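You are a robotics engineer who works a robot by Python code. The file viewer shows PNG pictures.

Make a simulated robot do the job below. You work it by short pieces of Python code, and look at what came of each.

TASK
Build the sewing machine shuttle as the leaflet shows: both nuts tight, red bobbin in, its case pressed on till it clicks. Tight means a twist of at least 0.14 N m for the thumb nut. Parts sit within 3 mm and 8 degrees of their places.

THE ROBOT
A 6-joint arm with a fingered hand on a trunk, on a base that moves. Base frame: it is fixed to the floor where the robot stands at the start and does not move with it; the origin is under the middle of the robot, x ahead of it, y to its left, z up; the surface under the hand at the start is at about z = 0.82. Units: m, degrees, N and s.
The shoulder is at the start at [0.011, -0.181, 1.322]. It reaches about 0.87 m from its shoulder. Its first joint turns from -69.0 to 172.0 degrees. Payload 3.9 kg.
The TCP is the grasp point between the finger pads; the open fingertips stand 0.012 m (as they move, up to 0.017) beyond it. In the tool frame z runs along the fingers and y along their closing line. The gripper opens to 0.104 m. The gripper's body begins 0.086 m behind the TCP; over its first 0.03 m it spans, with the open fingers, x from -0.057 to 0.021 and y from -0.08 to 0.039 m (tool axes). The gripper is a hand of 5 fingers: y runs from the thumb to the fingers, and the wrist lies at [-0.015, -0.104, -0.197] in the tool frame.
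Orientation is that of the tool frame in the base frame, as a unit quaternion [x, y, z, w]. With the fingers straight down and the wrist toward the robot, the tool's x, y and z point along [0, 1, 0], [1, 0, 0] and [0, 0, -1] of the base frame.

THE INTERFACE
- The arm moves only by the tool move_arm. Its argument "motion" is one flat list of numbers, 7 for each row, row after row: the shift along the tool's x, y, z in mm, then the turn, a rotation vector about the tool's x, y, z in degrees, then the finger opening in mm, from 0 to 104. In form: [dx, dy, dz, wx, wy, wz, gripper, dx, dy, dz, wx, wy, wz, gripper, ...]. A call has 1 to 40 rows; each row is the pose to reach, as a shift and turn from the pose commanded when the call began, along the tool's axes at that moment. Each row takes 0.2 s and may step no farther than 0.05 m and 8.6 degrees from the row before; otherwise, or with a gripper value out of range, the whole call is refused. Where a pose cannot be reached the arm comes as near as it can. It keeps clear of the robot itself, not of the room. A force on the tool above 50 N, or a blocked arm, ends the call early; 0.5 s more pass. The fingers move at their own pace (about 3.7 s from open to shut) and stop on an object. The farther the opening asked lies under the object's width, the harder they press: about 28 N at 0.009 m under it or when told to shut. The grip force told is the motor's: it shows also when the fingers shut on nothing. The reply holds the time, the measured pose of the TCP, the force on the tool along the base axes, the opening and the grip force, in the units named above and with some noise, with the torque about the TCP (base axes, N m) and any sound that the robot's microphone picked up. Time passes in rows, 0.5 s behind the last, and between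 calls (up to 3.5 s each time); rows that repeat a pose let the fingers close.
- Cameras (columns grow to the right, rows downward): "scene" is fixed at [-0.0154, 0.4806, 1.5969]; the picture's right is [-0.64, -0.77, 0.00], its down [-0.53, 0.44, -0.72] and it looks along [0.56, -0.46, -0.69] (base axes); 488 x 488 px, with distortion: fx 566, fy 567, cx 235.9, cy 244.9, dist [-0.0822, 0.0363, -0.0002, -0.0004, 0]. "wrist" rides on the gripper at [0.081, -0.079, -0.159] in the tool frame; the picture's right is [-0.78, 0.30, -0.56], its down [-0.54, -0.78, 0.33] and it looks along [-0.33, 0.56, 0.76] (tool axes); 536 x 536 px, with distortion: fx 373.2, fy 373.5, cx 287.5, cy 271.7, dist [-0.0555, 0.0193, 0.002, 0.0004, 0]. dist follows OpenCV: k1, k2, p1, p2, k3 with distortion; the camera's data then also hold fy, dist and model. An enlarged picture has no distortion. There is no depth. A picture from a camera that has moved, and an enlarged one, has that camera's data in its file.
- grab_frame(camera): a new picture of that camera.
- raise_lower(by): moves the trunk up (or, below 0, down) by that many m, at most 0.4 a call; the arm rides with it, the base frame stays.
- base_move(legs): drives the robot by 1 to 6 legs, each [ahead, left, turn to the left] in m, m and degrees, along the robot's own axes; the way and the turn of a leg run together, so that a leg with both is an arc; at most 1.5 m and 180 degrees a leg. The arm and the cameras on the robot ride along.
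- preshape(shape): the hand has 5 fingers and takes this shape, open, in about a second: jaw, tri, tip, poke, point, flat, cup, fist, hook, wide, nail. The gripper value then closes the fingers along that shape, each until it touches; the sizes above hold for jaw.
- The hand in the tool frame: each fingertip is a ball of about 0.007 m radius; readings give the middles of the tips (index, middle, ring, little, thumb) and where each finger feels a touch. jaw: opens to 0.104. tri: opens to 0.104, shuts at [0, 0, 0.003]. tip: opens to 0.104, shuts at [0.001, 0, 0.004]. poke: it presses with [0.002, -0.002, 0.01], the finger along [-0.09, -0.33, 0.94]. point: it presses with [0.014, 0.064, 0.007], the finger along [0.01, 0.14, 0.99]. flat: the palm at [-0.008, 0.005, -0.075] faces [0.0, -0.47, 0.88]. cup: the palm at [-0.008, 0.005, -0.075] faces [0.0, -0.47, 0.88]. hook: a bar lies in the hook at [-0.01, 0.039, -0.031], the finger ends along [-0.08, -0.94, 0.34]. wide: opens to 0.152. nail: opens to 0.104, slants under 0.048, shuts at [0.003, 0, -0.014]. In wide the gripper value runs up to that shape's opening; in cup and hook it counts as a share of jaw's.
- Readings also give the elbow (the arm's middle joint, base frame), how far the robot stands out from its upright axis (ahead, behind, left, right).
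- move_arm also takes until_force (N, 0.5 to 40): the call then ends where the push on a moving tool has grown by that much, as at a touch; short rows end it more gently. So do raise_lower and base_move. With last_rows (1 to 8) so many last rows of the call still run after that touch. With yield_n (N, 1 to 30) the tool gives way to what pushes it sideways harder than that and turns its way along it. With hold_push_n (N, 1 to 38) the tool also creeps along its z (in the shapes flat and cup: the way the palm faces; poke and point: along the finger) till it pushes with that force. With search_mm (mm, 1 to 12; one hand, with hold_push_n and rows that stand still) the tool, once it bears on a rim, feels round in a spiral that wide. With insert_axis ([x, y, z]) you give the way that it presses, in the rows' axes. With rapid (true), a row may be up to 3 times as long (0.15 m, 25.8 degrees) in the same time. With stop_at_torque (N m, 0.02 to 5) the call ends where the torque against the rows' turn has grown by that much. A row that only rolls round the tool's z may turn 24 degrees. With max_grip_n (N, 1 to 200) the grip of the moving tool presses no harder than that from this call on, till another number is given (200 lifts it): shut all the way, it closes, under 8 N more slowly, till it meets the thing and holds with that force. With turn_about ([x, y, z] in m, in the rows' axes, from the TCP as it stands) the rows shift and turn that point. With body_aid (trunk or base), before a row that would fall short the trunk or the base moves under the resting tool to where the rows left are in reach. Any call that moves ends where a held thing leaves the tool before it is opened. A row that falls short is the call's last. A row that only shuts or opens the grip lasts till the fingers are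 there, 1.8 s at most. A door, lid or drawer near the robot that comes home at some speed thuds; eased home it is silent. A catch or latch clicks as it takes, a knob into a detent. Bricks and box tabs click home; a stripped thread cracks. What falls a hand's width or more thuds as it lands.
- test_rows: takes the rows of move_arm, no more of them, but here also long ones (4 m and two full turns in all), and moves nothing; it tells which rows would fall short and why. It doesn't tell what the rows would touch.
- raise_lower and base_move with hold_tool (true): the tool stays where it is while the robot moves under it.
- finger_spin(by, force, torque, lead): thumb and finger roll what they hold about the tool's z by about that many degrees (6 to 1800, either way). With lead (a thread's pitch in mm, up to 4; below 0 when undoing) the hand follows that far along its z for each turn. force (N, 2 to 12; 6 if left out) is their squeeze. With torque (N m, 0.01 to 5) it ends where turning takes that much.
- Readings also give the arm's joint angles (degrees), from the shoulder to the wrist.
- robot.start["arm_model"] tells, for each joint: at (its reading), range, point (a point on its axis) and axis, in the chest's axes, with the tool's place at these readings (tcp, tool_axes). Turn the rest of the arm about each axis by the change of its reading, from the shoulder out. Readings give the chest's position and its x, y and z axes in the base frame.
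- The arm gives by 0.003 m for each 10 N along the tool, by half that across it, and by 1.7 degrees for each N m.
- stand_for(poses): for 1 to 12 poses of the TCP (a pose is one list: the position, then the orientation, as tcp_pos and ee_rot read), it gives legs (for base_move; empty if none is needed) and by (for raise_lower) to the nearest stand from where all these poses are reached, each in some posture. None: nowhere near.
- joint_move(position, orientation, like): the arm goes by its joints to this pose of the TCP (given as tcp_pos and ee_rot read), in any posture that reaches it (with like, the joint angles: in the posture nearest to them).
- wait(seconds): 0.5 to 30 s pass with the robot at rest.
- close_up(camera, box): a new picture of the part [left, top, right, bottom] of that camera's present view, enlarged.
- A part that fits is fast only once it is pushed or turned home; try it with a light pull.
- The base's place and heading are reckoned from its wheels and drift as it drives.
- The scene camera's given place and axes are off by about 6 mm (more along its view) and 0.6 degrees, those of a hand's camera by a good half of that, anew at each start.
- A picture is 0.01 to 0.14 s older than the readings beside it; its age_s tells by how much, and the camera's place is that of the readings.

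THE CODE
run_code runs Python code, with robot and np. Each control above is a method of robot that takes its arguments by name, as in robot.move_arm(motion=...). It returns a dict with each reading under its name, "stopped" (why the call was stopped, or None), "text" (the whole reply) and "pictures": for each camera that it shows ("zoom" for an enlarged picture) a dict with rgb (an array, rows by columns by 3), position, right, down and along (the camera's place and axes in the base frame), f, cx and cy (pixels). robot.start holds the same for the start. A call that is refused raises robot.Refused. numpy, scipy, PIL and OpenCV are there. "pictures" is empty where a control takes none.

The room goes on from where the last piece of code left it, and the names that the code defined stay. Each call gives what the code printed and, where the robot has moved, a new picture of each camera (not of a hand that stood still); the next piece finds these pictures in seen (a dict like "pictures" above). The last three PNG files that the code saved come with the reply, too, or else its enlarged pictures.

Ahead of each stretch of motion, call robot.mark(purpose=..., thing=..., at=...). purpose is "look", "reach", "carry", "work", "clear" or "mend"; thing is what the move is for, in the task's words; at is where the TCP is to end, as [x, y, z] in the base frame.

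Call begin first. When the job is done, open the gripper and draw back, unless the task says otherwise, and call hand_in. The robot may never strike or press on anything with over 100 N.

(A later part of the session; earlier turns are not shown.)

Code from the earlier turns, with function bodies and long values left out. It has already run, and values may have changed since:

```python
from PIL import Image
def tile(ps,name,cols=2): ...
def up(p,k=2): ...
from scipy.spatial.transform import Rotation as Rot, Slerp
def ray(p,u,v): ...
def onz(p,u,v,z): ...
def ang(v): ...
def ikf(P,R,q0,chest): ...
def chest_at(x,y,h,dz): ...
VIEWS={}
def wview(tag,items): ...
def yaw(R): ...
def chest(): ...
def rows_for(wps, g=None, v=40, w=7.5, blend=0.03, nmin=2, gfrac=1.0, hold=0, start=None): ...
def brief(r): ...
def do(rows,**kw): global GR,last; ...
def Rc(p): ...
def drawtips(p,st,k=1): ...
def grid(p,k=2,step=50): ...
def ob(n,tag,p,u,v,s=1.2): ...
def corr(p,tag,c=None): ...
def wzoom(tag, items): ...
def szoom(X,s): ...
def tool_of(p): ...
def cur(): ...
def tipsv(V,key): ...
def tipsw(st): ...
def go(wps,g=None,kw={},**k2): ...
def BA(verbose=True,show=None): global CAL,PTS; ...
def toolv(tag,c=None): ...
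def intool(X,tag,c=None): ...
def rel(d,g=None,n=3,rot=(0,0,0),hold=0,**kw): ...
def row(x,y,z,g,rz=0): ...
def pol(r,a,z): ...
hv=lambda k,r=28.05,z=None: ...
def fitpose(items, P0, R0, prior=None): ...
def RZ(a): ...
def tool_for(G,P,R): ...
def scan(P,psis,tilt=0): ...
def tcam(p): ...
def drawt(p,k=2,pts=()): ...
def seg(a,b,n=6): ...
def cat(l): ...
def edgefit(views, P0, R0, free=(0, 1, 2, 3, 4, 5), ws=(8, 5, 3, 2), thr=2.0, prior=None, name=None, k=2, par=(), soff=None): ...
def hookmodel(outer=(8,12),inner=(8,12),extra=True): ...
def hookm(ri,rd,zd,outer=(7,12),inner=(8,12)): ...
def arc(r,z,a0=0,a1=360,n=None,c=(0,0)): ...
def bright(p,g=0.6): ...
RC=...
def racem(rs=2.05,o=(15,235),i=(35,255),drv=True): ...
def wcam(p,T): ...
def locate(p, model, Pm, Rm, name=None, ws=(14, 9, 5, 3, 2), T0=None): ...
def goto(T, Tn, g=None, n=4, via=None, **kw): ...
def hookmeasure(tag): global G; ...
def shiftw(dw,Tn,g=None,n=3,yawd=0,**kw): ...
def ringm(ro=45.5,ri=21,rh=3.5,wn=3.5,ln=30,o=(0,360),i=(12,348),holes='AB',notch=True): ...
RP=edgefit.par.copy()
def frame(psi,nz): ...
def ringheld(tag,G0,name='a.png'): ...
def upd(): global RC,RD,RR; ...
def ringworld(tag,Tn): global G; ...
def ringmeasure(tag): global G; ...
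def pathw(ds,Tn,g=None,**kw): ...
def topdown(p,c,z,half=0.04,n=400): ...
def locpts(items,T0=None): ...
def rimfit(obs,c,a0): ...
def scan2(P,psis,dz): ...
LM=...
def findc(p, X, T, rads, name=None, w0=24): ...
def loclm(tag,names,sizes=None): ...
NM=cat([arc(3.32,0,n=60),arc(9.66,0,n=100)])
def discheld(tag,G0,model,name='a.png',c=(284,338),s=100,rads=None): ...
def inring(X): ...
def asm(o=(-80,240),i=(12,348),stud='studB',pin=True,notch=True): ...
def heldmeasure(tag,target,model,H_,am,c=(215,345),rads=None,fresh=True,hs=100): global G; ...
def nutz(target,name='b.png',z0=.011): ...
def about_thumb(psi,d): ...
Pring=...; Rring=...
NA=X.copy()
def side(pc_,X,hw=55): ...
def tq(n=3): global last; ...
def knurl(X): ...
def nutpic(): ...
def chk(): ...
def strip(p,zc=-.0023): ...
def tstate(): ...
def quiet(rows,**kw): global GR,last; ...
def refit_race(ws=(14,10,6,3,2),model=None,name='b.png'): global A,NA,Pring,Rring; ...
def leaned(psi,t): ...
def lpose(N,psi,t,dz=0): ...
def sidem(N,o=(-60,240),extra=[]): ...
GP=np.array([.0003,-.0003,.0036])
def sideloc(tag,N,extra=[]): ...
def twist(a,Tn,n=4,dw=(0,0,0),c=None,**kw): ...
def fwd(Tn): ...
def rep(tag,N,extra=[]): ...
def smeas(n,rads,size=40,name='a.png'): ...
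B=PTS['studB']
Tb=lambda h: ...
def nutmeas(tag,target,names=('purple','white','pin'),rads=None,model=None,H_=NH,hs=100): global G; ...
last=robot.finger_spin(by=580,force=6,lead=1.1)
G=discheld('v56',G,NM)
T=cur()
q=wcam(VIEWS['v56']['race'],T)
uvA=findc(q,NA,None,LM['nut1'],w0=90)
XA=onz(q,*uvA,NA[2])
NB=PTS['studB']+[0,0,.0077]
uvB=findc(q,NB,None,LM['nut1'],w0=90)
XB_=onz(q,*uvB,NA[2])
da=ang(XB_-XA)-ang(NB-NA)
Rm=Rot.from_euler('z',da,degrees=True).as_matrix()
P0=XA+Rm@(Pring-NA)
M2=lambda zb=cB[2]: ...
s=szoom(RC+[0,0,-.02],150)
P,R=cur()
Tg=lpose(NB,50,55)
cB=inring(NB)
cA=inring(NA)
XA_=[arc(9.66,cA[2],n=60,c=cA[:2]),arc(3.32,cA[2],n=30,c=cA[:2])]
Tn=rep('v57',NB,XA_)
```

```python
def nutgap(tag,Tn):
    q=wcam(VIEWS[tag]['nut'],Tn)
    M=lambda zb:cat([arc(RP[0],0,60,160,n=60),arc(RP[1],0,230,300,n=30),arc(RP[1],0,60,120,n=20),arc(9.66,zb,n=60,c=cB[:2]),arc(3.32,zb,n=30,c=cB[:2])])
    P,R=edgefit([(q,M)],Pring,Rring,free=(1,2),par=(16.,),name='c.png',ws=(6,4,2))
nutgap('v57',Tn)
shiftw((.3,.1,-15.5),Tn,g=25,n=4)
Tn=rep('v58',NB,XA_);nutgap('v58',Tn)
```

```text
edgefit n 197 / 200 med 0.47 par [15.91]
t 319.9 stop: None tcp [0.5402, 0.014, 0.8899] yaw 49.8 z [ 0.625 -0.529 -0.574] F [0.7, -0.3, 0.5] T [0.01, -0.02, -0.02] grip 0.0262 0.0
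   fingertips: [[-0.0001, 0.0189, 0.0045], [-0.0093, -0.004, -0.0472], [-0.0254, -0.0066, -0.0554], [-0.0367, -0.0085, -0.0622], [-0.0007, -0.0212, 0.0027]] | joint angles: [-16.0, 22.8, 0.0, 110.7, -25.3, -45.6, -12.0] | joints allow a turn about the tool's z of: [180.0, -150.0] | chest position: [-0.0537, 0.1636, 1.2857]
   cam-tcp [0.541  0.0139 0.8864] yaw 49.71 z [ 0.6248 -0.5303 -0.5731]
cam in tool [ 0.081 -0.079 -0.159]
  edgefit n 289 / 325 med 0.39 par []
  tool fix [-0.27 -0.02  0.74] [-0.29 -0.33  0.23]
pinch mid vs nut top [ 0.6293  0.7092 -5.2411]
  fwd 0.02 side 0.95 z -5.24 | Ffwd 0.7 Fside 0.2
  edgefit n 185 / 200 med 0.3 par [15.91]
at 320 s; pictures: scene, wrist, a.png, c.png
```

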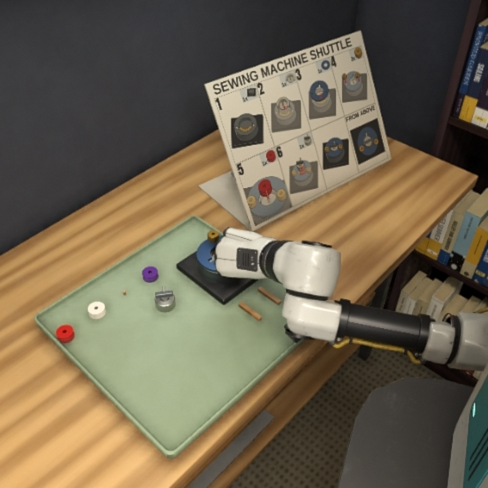

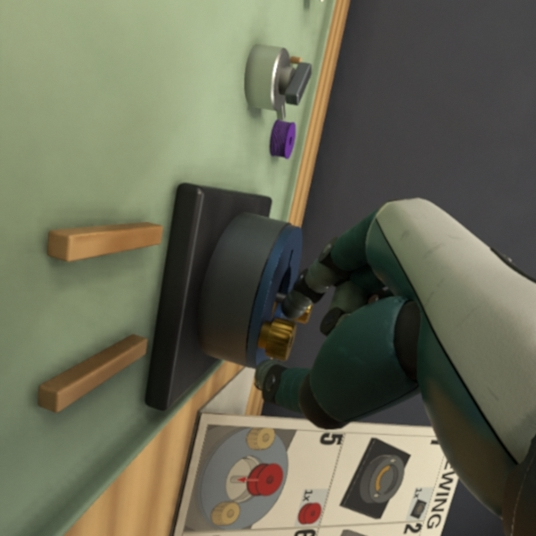

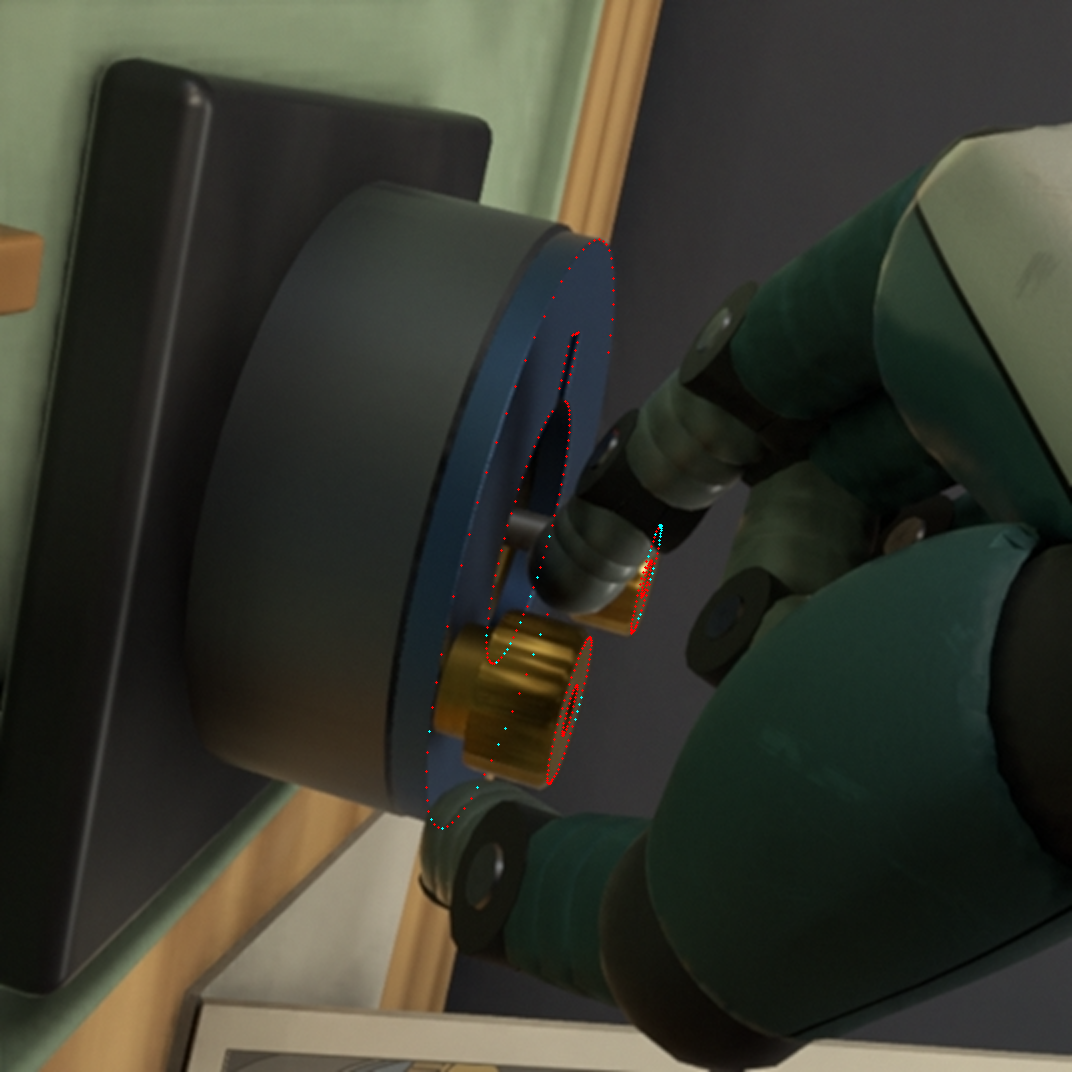

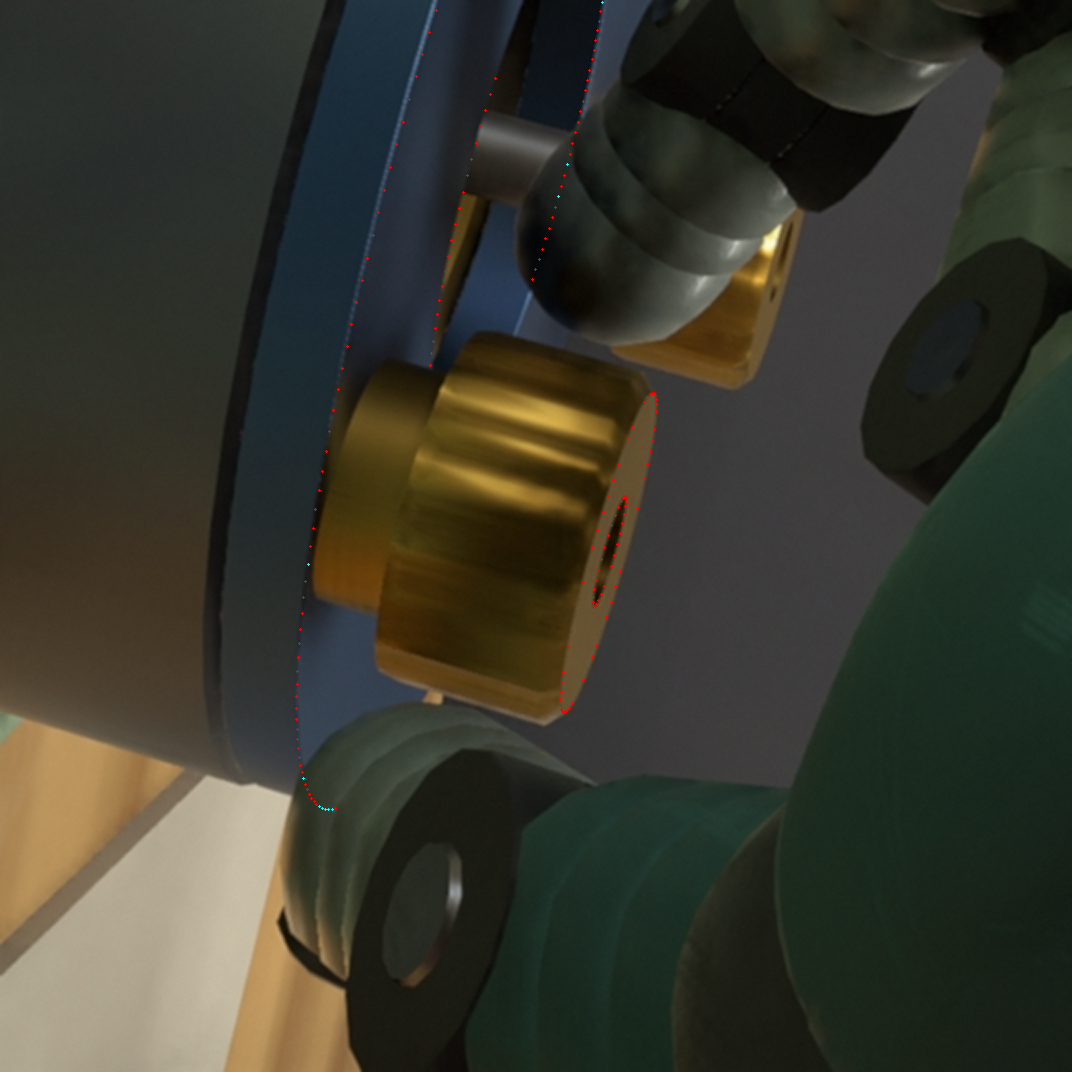

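```python
robot.mark(purpose='work',thing='second thumb nut',at=[float(x) for x in Tg[0]])
do([row(0,0,0,0)]*4,max_grip_n=16)
Tn=rep('v59',NB,XA_)
o=(Tn[0]+Tn[1]@GP-NB)@fwd(Tn)*1e3
if abs(o)<1 and np.linalg.norm(last['mean force'])<5:
    twist(12,Tn,n=4,dw=-(.8+o)*fwd(Tn),max_grip_n=26,stop_at_torque=0.2)
    Tn=rep('v60',NB,XA_)
```

```text
t 321.4 stop: None tcp [0.5403, 0.0142, 0.8898] yaw 49.8 z [ 0.625 -0.529 -0.574] F [0.6, 0.4, -0.4] T [0.04, -0.01, 0.01] grip 0.016 15.8
   mean force: [0.67, -0.05, 0.36] | fingertips: [[0.0005, 0.0128, 0.0029], [-0.0095, -0.004, -0.0548], [-0.0249, -0.0068, -0.0624], [-0.0365, -0.0069, -0.0677], [0.0004, -0.0158, 0.0029]] | touch: [[0.0001, 0.0097, 0.0035], -, -, -, [0.0002, -0.0106, 0.0031]] | joint angles: [-16.0, 22.8, 0.0, 110.7, -25.3, -45.6, -11.9] | joints allow a turn about the tool's z of: [180.0, -150.0] | chest position: [-0.0537, 0.1637, 1.2857]
cam in tool [ 0.081 -0.079 -0.159]
  edgefit n 256 / 325 med 0.62 par []
  tool fix [-7.    3.92  2.36] [-1.03 -0.17 -4.51]
pinch mid vs nut top [-6.1943  4.5476 -3.723 ]
  fwd -7.59 side -1.10 z -3.72 | Ffwd 0.5 Fside 0.4
at 321 s; pictures: scene, wrist, a.png
```

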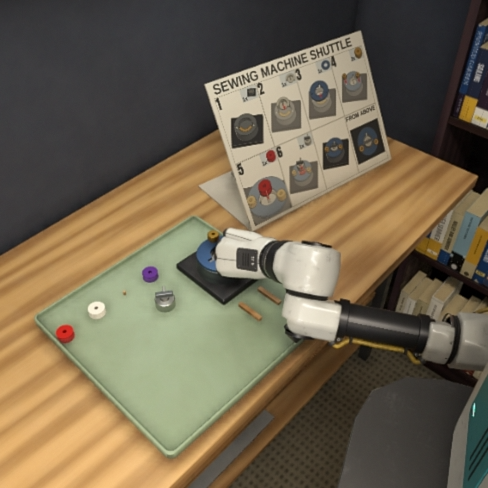

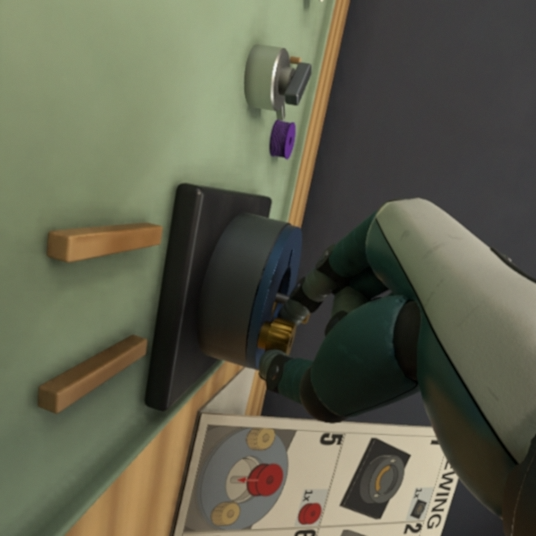

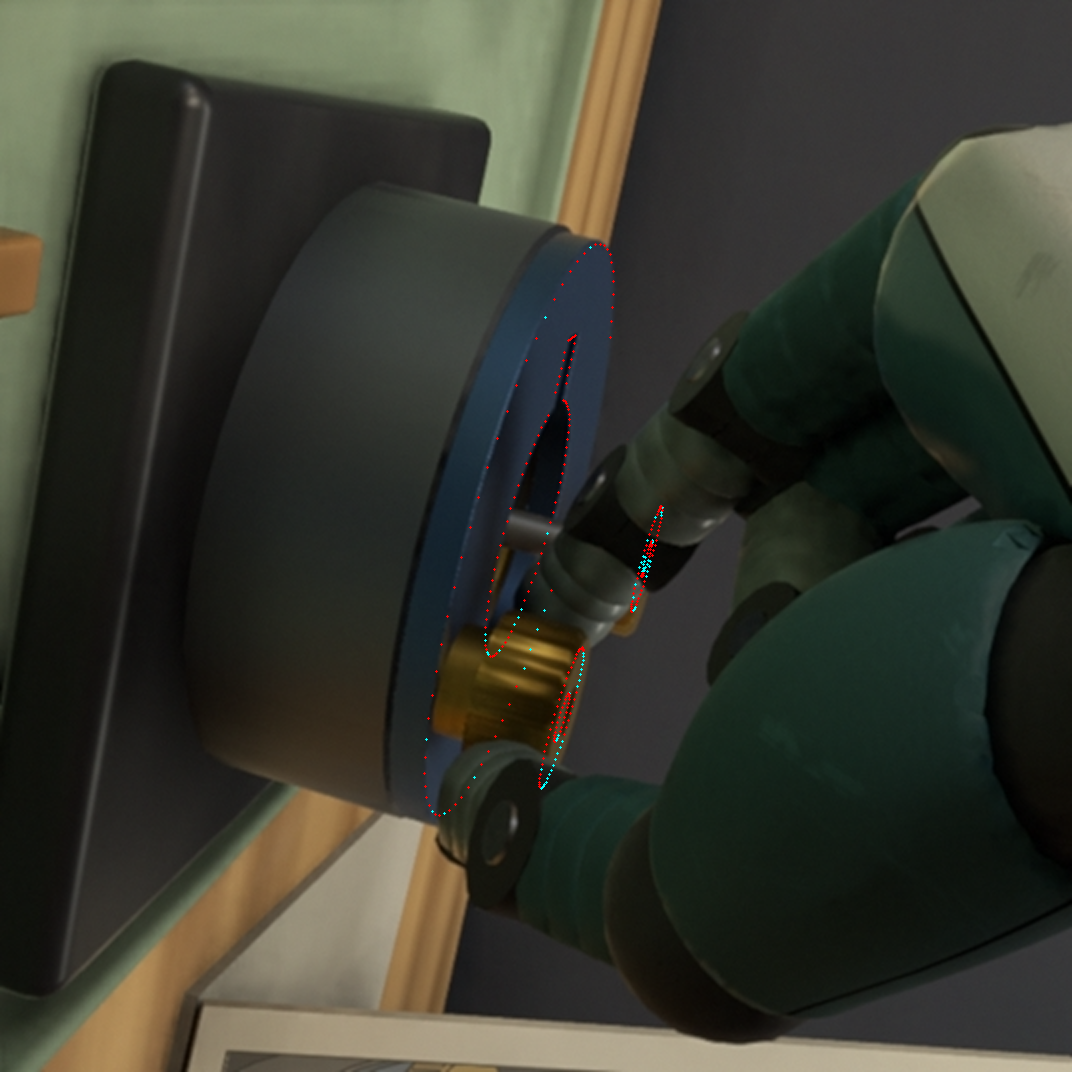

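```python
def rep2(tag,fresh=True):
    if fresh: wview(tag,{'nut':((280,336),120)})
    p=VIEWS[tag]['nut'];q=tcam(p);Rt=tool_of(p)[1];st=VIEWS[tag]['state'];ft=np.array(st['fingertips'])
    P0=GP+np.array([0,0,.0056])@Rt+[0,-.001,0];ym=(ft[0,1]+ft[4,1])/2
    m=cat([arc(9.66,0,n=60),arc(3.32,0,n=30)])
    P,R=edgefit([(q,m)],P0,Rt.T,free=(0,1,2),ws=(10,6,4,2),name='a.png',prior=lambda P,R:[(P[1]-(.5*ym-.0003))/1e-4]*10)
    o=Rt@(GP-P)*1e3;F=np.array(st.get('mean force',st['wrist_force']));T=(None,Rt)
    print('  fwd %.2f side %.2f z %.2f | Ffwd %.1f Fside %.1f'%(o@fwd(T),o@Rt[:,1],o[2],F@fwd(T),F@Rt[:,1]));return o@fwd(T)
for k in('v46','v47','v58','v59'): rep2(k,False)
Tn=cur()
twist(12,Tn,n=4,dw=-.7*fwd(Tn),max_grip_n=26,stop_at_torque=0.2)
o=rep2('v60')
```

```text
edgefit n 90 / 90 med 0.23 par []
  fwd 1.64 side 0.65 z -5.94 | Ffwd 1.2 Fside 2.3
  edgefit n 91 / 90 med 0.22 par []
  fwd 0.22 side 0.27 z -5.77 | Ffwd 2.7 Fside 2.5
  edgefit n 100 / 90 med 0.24 par []
  fwd -0.90 side 0.58 z -5.21 | Ffwd 0.7 Fside 0.2
  edgefit n 85 / 90 med 0.24 par []
  fwd -0.86 side 0.75 z -5.07 | Ffwd 0.5 Fside 0.4
t 322.7 stop: None tcp [0.5406, 0.0146, 0.8893] yaw 38.2 z [ 0.505 -0.645 -0.573] F [1.8, 1.0, 0.3] T [0.07, -0.07, 0.14] grip 0.013 26.0
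   fingertips: [[0.0007, 0.0128, 0.0043], [-0.0087, -0.0032, -0.0591], [-0.0253, -0.004, -0.0651], [-0.0375, -0.0053, -0.0699], [-0.0017, -0.0165, 0.0027]] | touch: [[-0.0004, 0.0094, 0.0043], -, -, -, [-0.001, -0.0115, 0.0032]] | joint angles: [-10.0, 15.2, 0.0, 107.1, -35.0, -54.0, -8.4] | joints allow a turn about the tool's z of: [170.0, -110.0] | chest position: [-0.0523, 0.165, 1.2859]
  edgefit n 83 / 90 med 0.24 par []
  fwd -1.84 side 0.93 z -4.93 | Ffwd 0.3 Fside 2.0
at 323 s; pictures: scene, wrist, a.png
```

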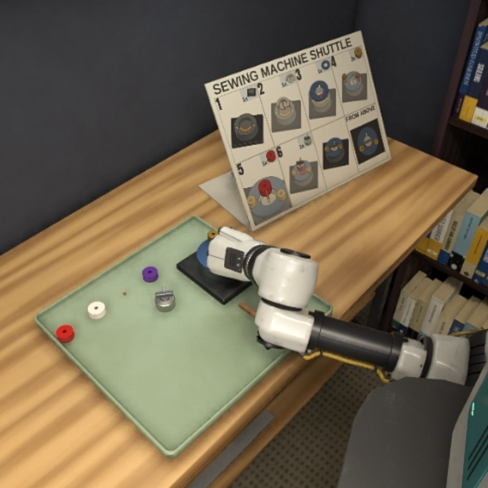

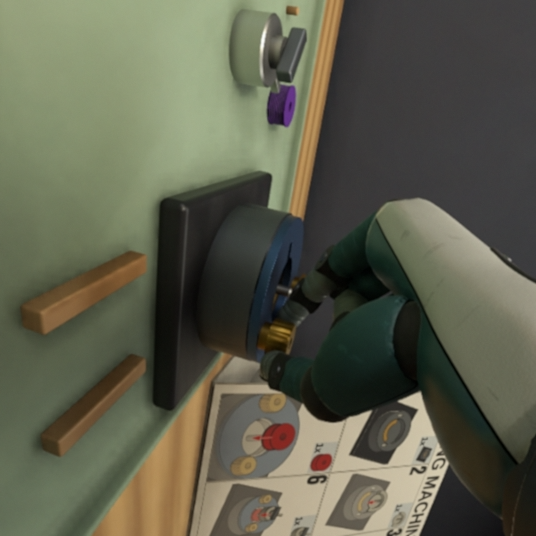

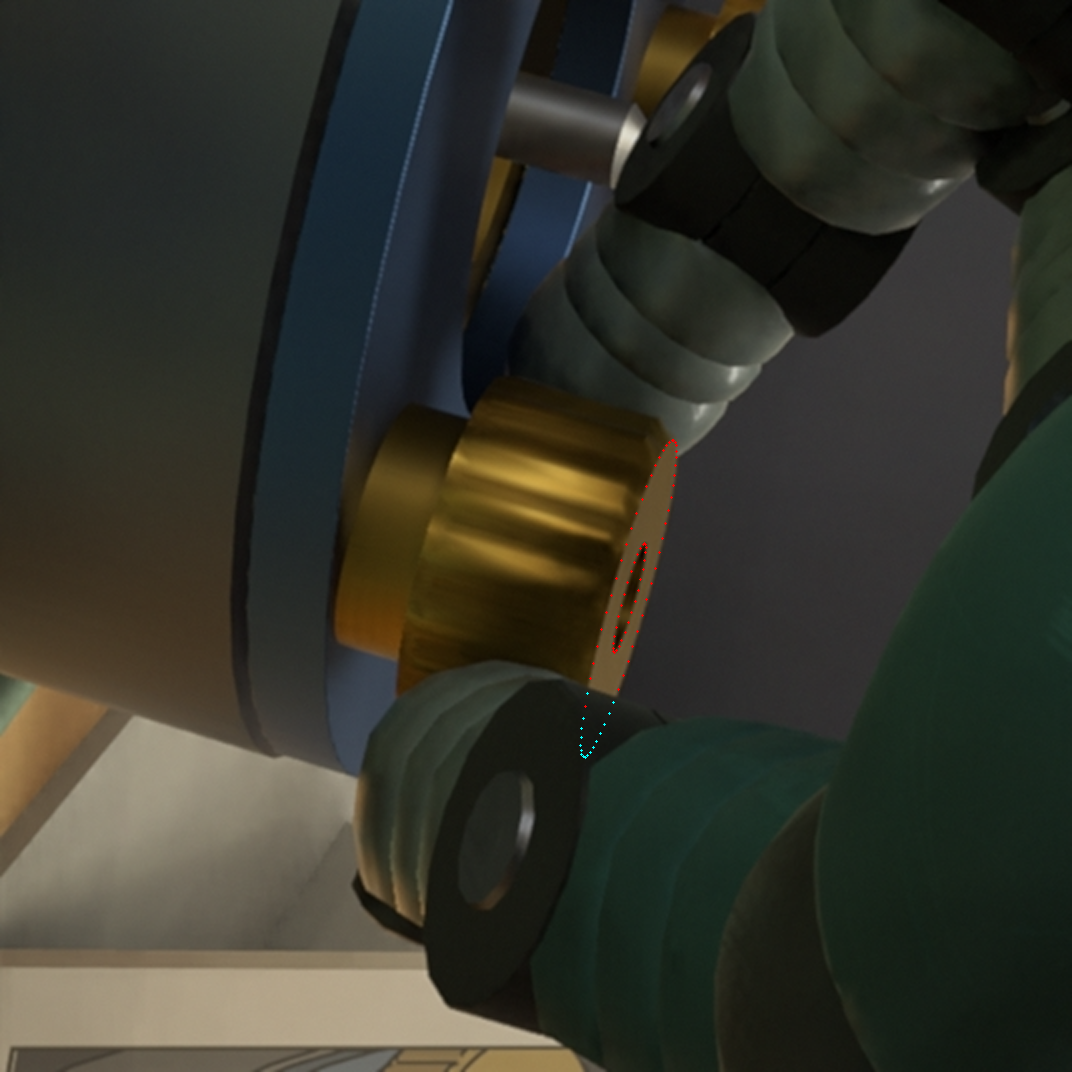

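```python
Tn=cur()
twist(8,Tn,n=4,dw=1.1*fwd(Tn),max_grip_n=28,stop_at_torque=0.12)
tq(2)
o=rep2('v61')
```

```text
t 323.8 stop: None tcp [0.5408, 0.0165, 0.8896] yaw 30.1 z [ 0.41  -0.709 -0.574] F [-3.8, 5.3, -0.4] T [0.05, -0.04, 0.05] grip 0.0124 28.2
   fingertips: [[0.0017, 0.012, 0.0045], [-0.0087, -0.0032, -0.0591], [-0.0253, -0.004, -0.0651], [-0.0375, -0.0053, -0.0699], [0.001, -0.015, 0.0027]] | touch: [[0.0013, 0.0083, 0.004], -, -, -, [-0.0001, -0.011, 0.0031]] | joint angles: [-5.5, 11.5, 0.0, 103.4, -41.3, -59.5, -4.5] | joints allow a turn about the tool's z of: [150.0, -100.0] | chest position: [-0.0533, 0.1662, 1.2857]
   Tz [0.05, 0.09, 0.08] mean 0.073 F [-4.2  5.3 -0.1] tips [0.0017, 0.012, 0.0045] [0.001, -0.015, 0.0027] [[0.0007, 0.0091, 0.0043], None, None, None, [-0.0002, -0.0114, 0.0036]] 28.6 None
  edgefit n 53 / 90 med 0.28 par []
  fwd -1.58 side 0.75 z -5.09 | Ffwd -7.0 Fside -1.0
at 325 s; pictures: scene, wrist, a.png
```

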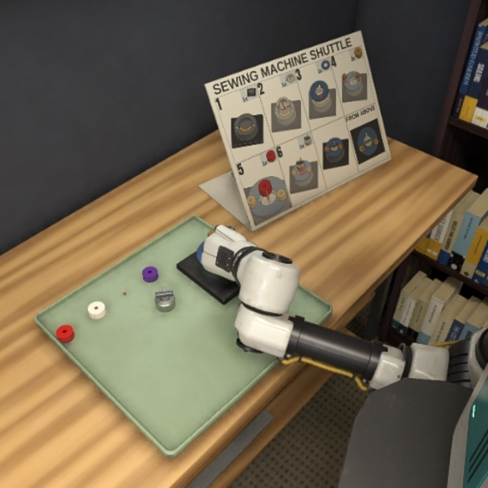

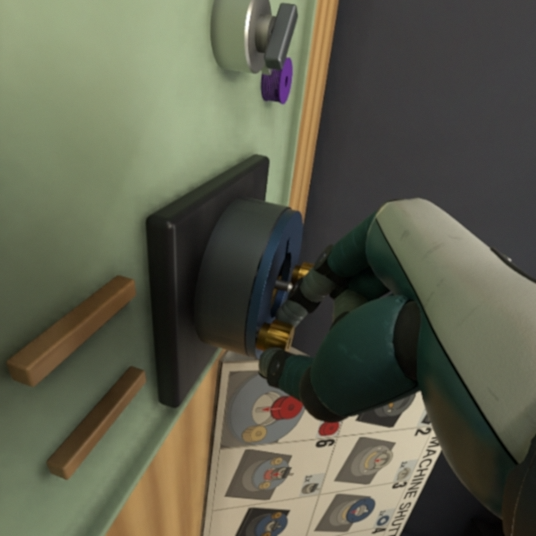

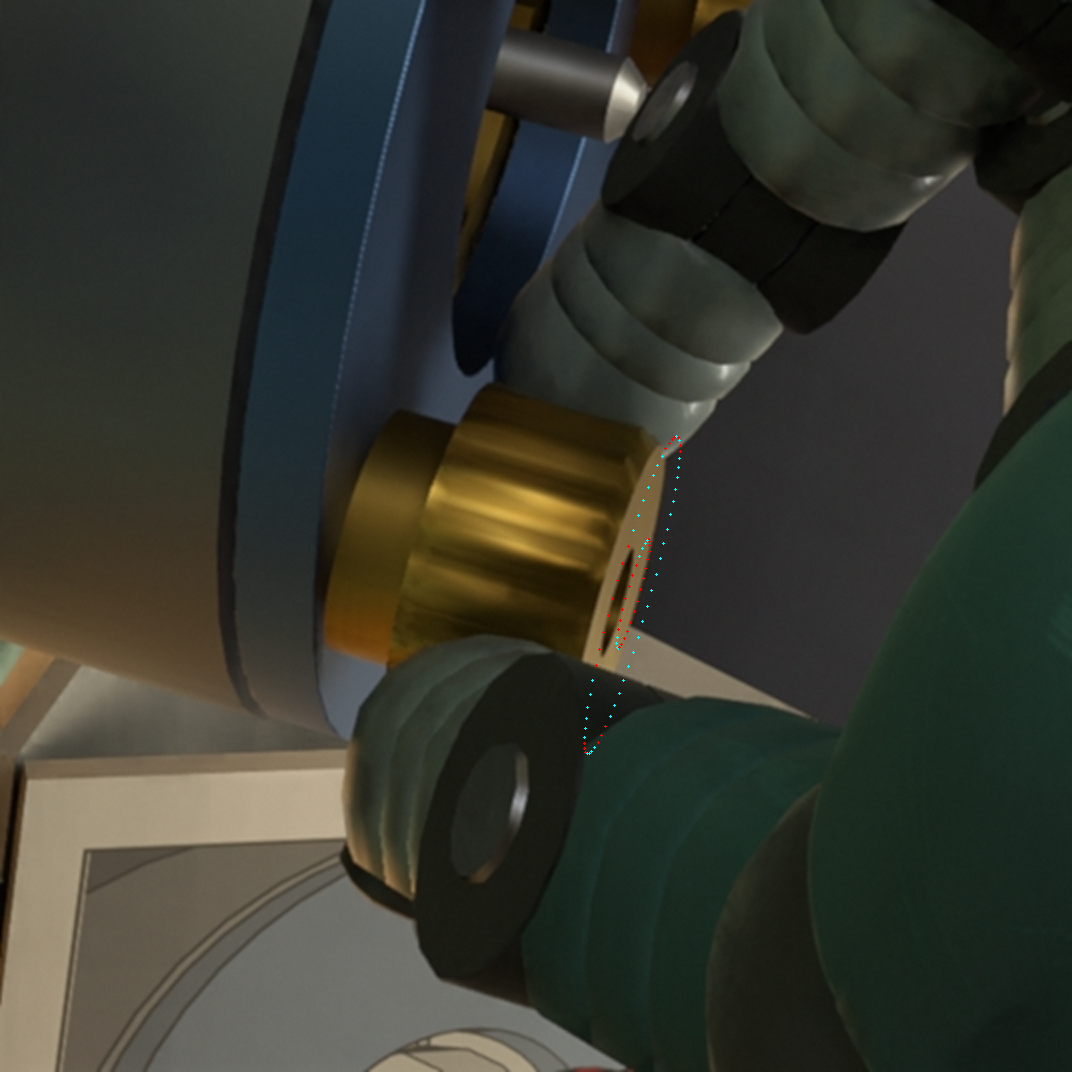

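```python
Tn=cur()
twist(6,Tn,n=3,dw=1.2*fwd(Tn)+[0,0,-.6],max_grip_n=13)
def rep2(tag,fresh=True):
    if fresh: wview(tag,{'nut':((280,336),120)})
    p=VIEWS[tag]['nut'];q=tcam(p);Rt=tool_of(p)[1];st=VIEWS[tag]['state'];ft=np.array(st['fingertips'])
    P0=GP+np.array([0,0,.0050])@Rt+[0,-.001,0];ym=(ft[0,1]+ft[4,1])/2
    T=(np.zeros(3),Rt);uv=findc(p,Rt@P0,T,LM['nut1'],w0=20);o_,d_=ray(q,*uv);P=o_+d_*((ym+.0004)-o_[1])/d_[1]
    o=Rt@(GP-P)*1e3;F=np.array(st.get('mean force',st['wrist_force']))
    print(tag,'uv',uv.round(1),'ym %.1f'%(ym*1e3),'fwd %.2f side %.2f z %.2f | Ffwd %.1f Fside %.1f'%(o@fwd(T),o@Rt[:,1],o[2],F@fwd(T),F@Rt[:,1]),'| by tcp fwd %.2f'%((np.array(st['tcp_pos'])+Rt@GP-(NB if st['t']>300 else NA))@fwd(T)*1e3))
for k in('v47','v48','v59','v60','v61'): rep2(k,False)
rep2('v62');tile([VIEWS[k]['nut'] for k in('v59','v60','v61','v62')],'a.png')
```

```text
t 325.8 stop: None tcp [0.5422, 0.0166, 0.8903] yaw 24.2 z [ 0.337 -0.746 -0.574] F [-3.2, 6.7, -0.7] T [0.04, 0.05, 0.16] grip 0.0137 14.0
   fingertips: [[0.0017, 0.012, 0.0045], [-0.0087, -0.0032, -0.0591], [-0.0253, -0.004, -0.0651], [-0.0375, -0.0053, -0.0699], [0.0009, -0.0169, 0.0022]] | touch: [[0.0002, 0.0076, 0.0048], -, -, -, [-0.0005, -0.0109, 0.0041]] | joint angles: [-2.5, 9.6, 0.0, 100.3, -45.3, -63.4, -1.2] | joints allow a turn about the tool's z of: [130.0, -100.0] | chest position: [-0.0541, 0.166, 1.2856]
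  edgefit n 75 / 80 med 0.19 par [1.03]
v47 uv [323.3 283.5] ym -0.6 fwd -0.66 side -0.15 z -5.67 | Ffwd 2.7 Fside 2.5 | by tcp fwd -0.77
  edgefit n 70 / 80 med 0.27 par [1.03]
v48 uv [304.9 265.3] ym -1.5 fwd 0.33 side 0.80 z -5.89 | Ffwd 2.6 Fside 2.2 | by tcp fwd -0.77
  edgefit n 71 / 80 med 0.25 par [1.01]
v59 uv [302.8 276.4] ym -1.5 fwd -0.80 side 0.80 z -5.08 | Ffwd 0.5 Fside 0.4 | by tcp fwd -0.54
  edgefit n 69 / 80 med 0.25 par [1.]
v60 uv [314.5 298.4] ym -1.9 fwd -1.34 side 1.15 z -4.99 | Ffwd 0.3 Fside 2.0 | by tcp fwd -0.85
  edgefit n 69 / 80 med 0.37 par [0.96]
v61 uv [308.1 301.3] ym -1.5 fwd -3.48 side 0.80 z -4.12 | Ffwd -7.0 Fside -1.0 | by tcp fwd -2.46
  edgefit n 75 / 80 med 0.25 par [0.96]
v62 uv [307.3 307.3] ym -2.4 fwd -3.07 side 1.75 z -4.29 | Ffwd -7.4 Fside -0.2 | by tcp fwd -2.17
at 326 s; pictures: scene, wrist, a.png
```

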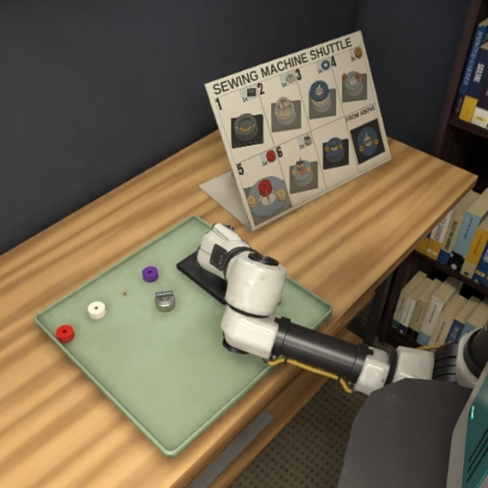

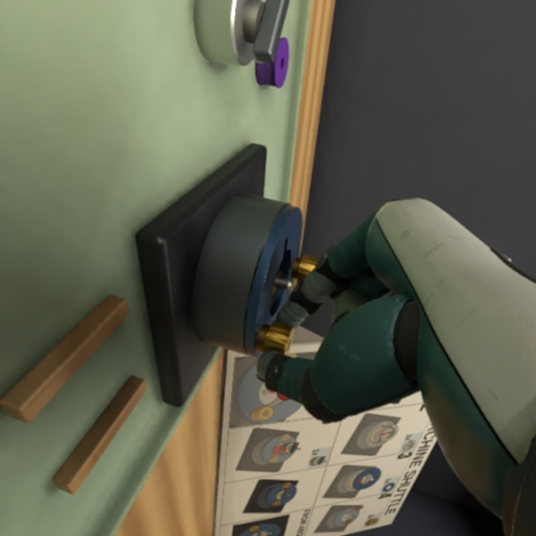

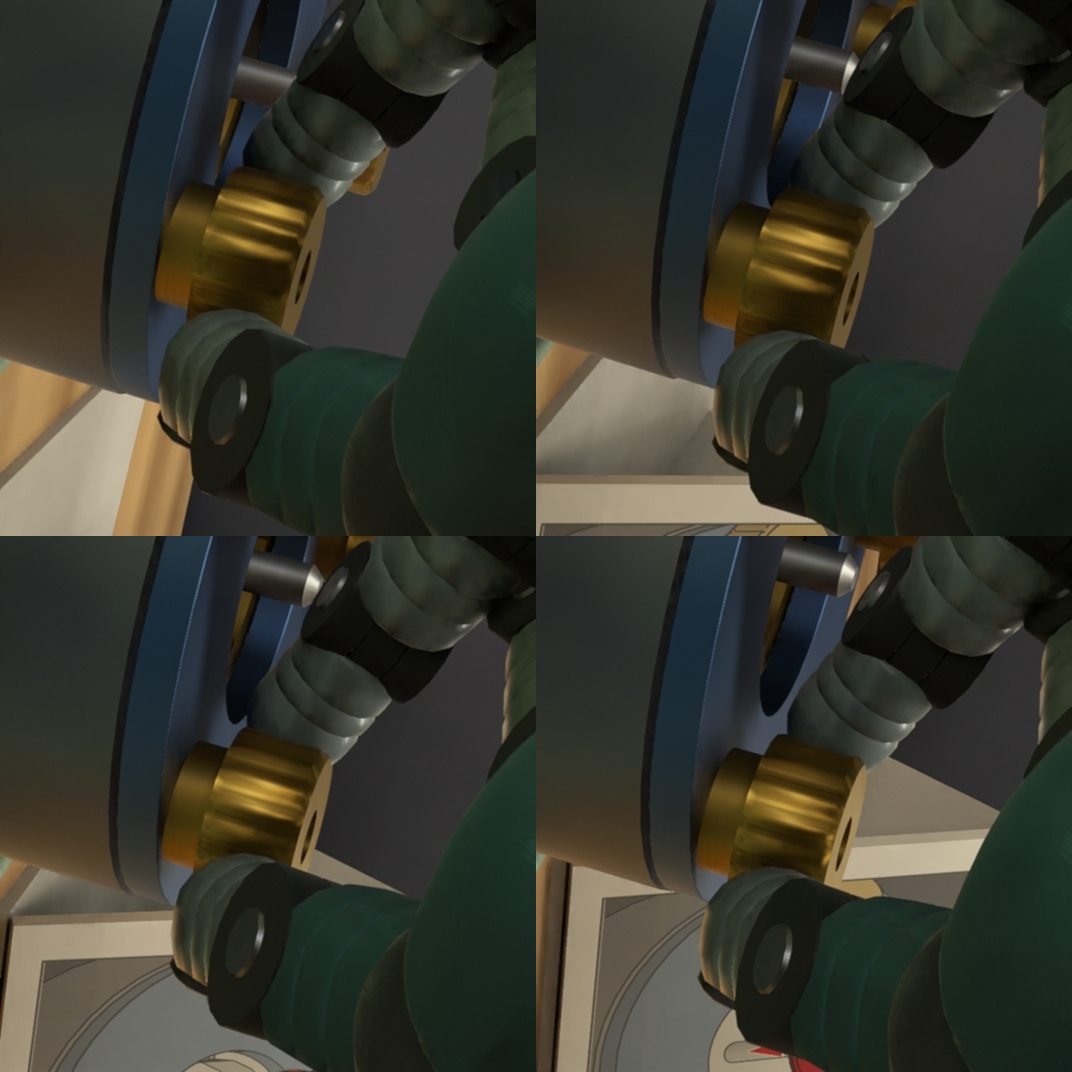

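```python
tq(3)
```

```text
Tz [0.16, 0.09, 0.1, 0.1] mean 0.112 F [-1.5  6.6  0.1] tips [0.0025, 0.0118, 0.0037] [0.0009, -0.0169, 0.0022] [[0.0005, 0.0088, 0.0039], None, None, None, [-0.0001, -0.0118, 0.0037]] 12.8 None
at 327 s; pictures: scene, wrist
```

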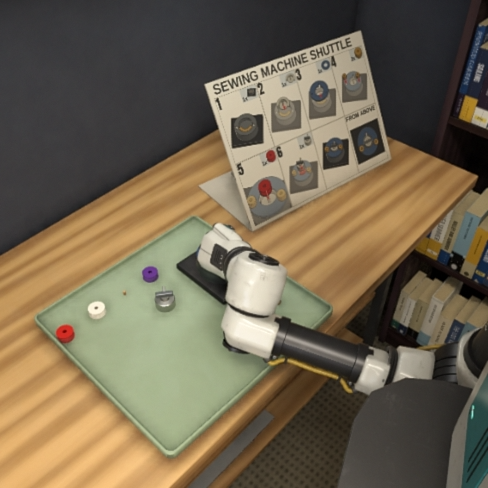

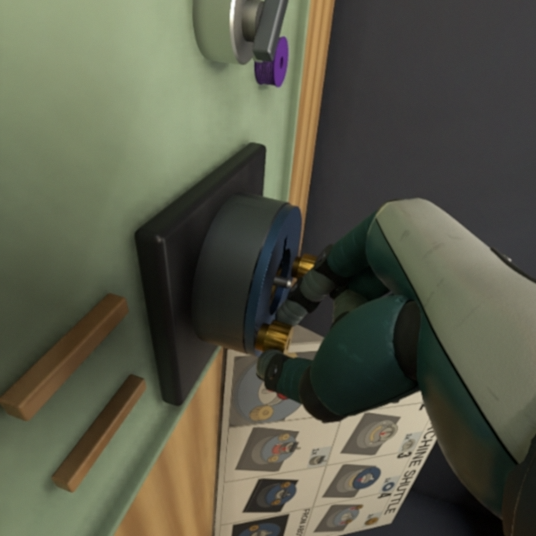

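```python
Tn=cur()
twist(5,Tn,n=4,dw=1.0*fwd(Tn)+[0,0,-.8]-1.0*Tn[1][:,1],max_grip_n=5)
rep2('v63');tile([VIEWS[k]['nut'] for k in('v62','v63')],'a.png')
```

```text
t 328.5 stop: None tcp [0.5423, 0.0125, 0.8893] yaw 18.8 z [ 0.265 -0.776 -0.572] F [-1.2, 3.1, 2.7] T [-0.03, 0.04, -0.01] grip 0.0152 5.6
   fingertips: [[-0.0006, 0.0147, 0.0044], [-0.0087, -0.0032, -0.0591], [-0.0253, -0.004, -0.0651], [-0.0375, -0.0053, -0.0699], [0.0013, -0.0156, 0.003]] | touch: [[0.001, 0.0101, 0.0041], -, -, -, [0.0008, -0.0109, 0.0029]] | joint angles: [0.2, 8.4, 0.0, 97.2, -48.5, -67.1, 1.9] | joints allow a turn about the tool's z of: [120.0, -100.0] | chest position: [-0.0528, 0.166, 1.2874]
  edgefit n 75 / 80 med 0.23 par [0.98]
v63 uv [314.1 286.3] ym -0.4 fwd -1.17 side -0.25 z -4.52 | Ffwd -3.3 Fside -0.1 | by tcp fwd 1.55
at 328 s; pictures: scene, wrist, a.png
```

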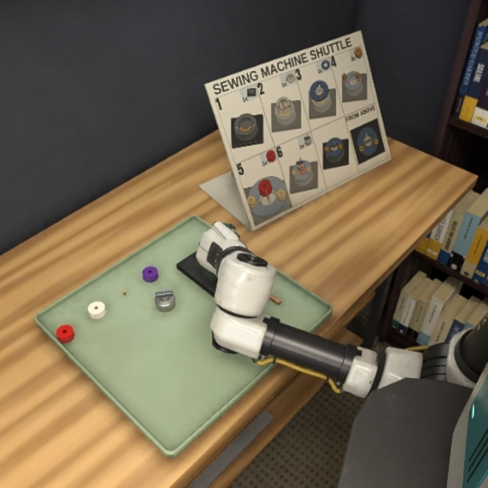

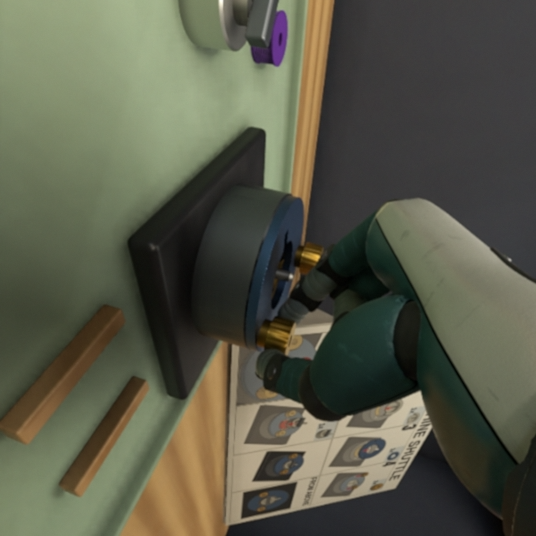

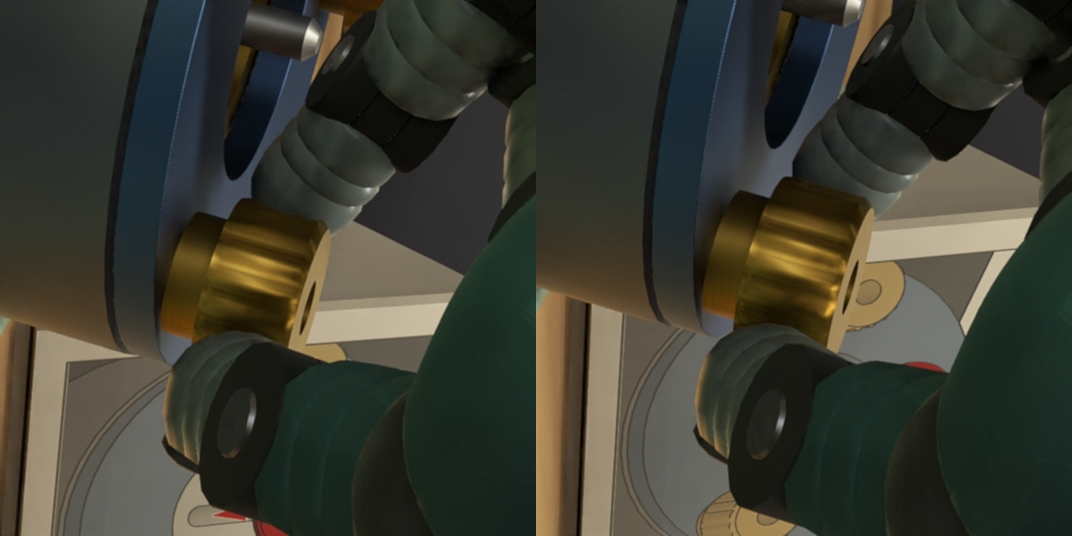

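```python
Tn=rep('v63b',NB,XA_);Tn=cur()
w=np.array([0,0,-1.])@Tn[1]
do([[0,0,0]+list(w*a)+[0] for a in (1,2,5,8,11,14)],turn_about=[float(x) for x in GP],max_grip_n=28,stop_at_torque=0.22)
tq(1)
rep2('v64');tile([VIEWS[k]['nut'] for k in('v63','v64')],'b.png')
```

```text
cam in tool [ 0.081 -0.079 -0.159]
  edgefit n 281 / 325 med 0.39 par []
  tool fix [-1.18  0.11  0.64] [-0.41 -0.3   0.76]
pinch mid vs nut top [ 0.5696 -0.5324 -4.5889]
  fwd 0.69 side 0.35 z -4.59 | Ffwd -3.3 Fside -0.1
t 330.1 stop: None tcp [0.5423, 0.0134, 0.89] yaw 5.0 z [ 0.071 -0.816 -0.574] F [1.8, 3.9, 0.1] T [0.02, -0.04, 0.19] grip 0.0122 27.6
   fingertips: [[-0.0005, 0.0129, 0.0036], [-0.0084, -0.0021, -0.0591], [-0.0246, -0.0039, -0.0654], [-0.0375, -0.0053, -0.0699], [-0.0006, -0.0152, 0.0032]] | touch: [[-0.0002, 0.0099, 0.0042], -, -, -, [-0.0002, -0.0111, 0.0029]] | joint angles: [7.6, 6.0, 0.0, 88.6, -54.5, -77.2, 9.8] | joints allow a turn about the tool's z of: [100.0, -90.0] | chest position: [-0.0526, 0.165, 1.2864]
   Tz [0.19, 0.13] mean 0.160 F [ 1.1  3.6 -0.2] tips [-0.0005, 0.0129, 0.0036] [-0.0006, -0.0152, 0.0032] [[0.0, 0.0101, 0.004], None, None, None, [-0.0003, -0.0105, 0.0028]] 28.1 None
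  edgefit n 72 / 80 med 0.38 par [1.01]
v64 uv [316.1 288.5] ym -1.1 fwd -0.07 side 0.45 z -4.96 | Ffwd -3.5 Fside 1.4 | by tcp fwd 0.41
at 331 s; pictures: scene, wrist, a.png, b.png
```

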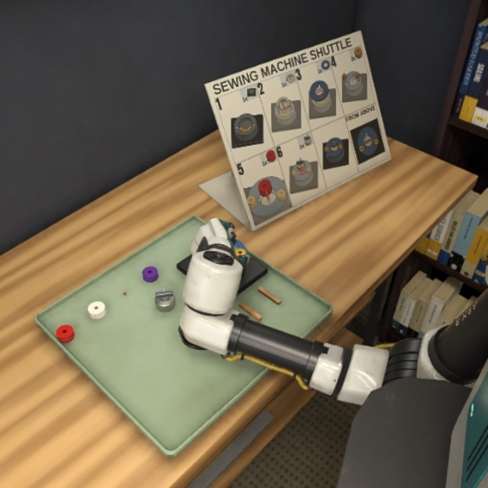

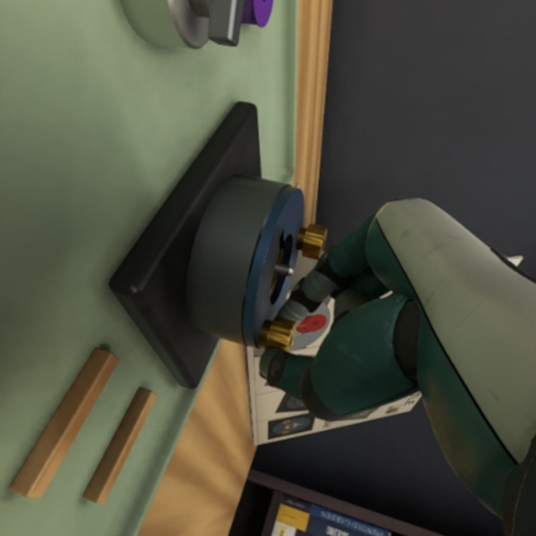

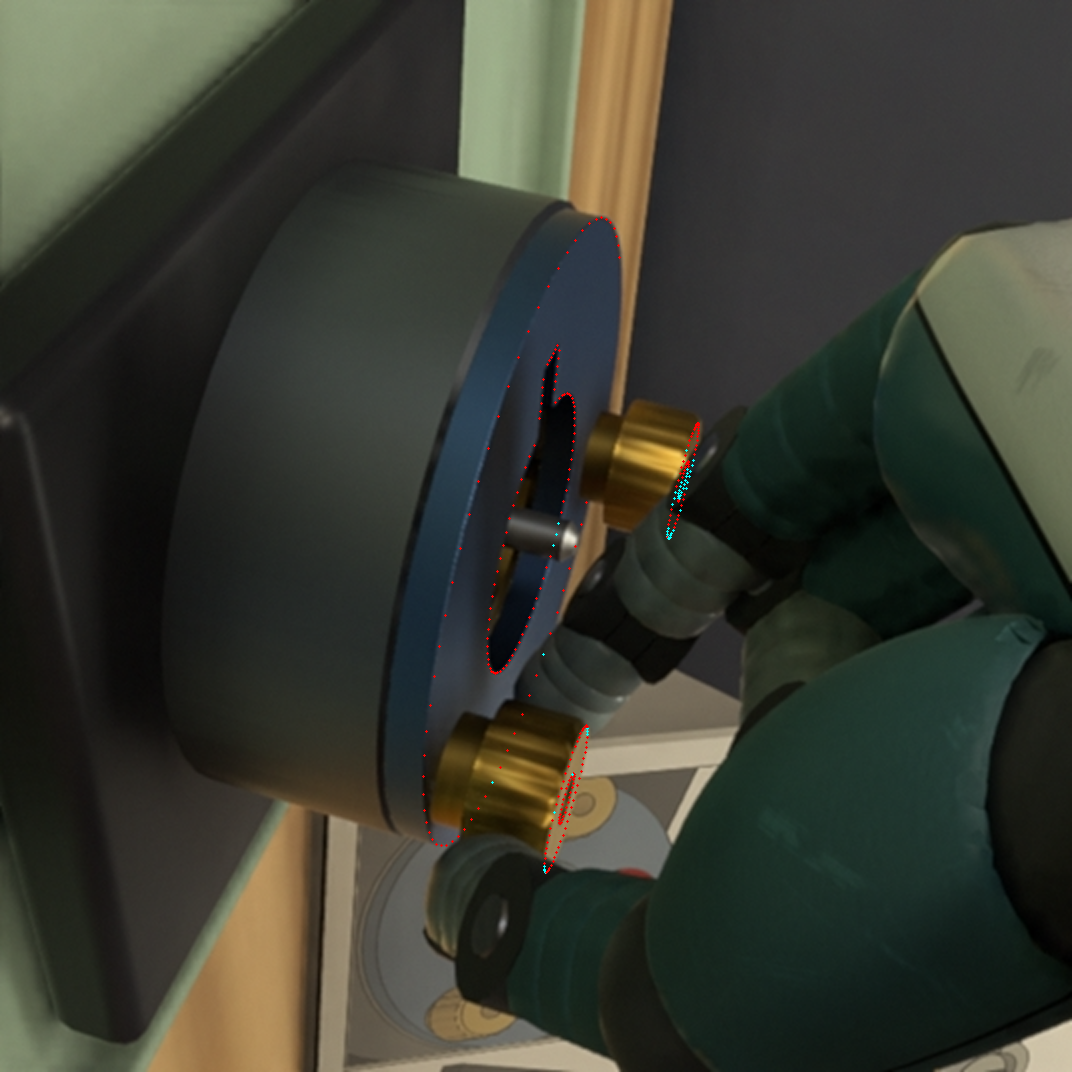

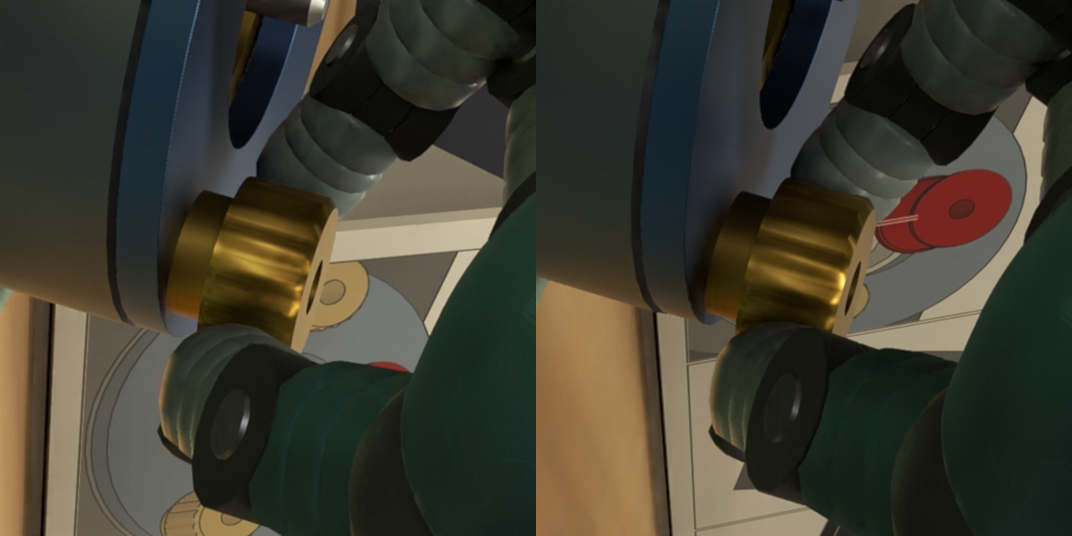

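```python
Tn=cur()
twist(7,Tn,n=3,stop_at_torque=0.12)
tq(3)
rep2('v65');tile([VIEWS[k]['nut'] for k in('v64','v65')],'b.png')
```

```text
t 331.6 stop: None tcp [0.5443, 0.0139, 0.8882] yaw -1.7 z [-0.027 -0.82  -0.572] F [-1.2, 2.9, 1.8] T [0.02, -0.05, 0.16] grip 0.0121 28.2
   fingertips: [[0.0012, 0.0131, 0.0033], [-0.0084, -0.0021, -0.0591], [-0.0246, -0.0039, -0.0654], [-0.0375, -0.0053, -0.0699], [-0.0006, -0.0157, 0.0026]] | touch: [[0.0001, 0.0084, 0.0044], -, -, -, [0.001, -0.0116, 0.0035]] | joint angles: [11.6, 5.6, 0.0, 83.3, -56.3, -82.1, 13.8] | joints allow a turn about the tool's z of: [90.0, -90.0] | chest position: [-0.0529, 0.1652, 1.2865]
   Tz [0.16, 0.19, 0.16, 0.18] mean 0.172 F [-1.   3.2  2.1] tips [0.0012, 0.0131, 0.0033] [-0.0006, -0.0157, 0.0026] [[0.0013, 0.0092, 0.0036], None, None, None, [-0.0001, -0.0125, 0.003]] 28.2 None
  edgefit n 74 / 80 med 0.24 par [1.02]
v65 uv [317.5 295.1] ym -1.3 fwd -1.43 side 0.60 z -5.20 | Ffwd -3.0 Fside -1.2 | by tcp fwd -0.10
at 333 s; pictures: scene, wrist, b.png
```

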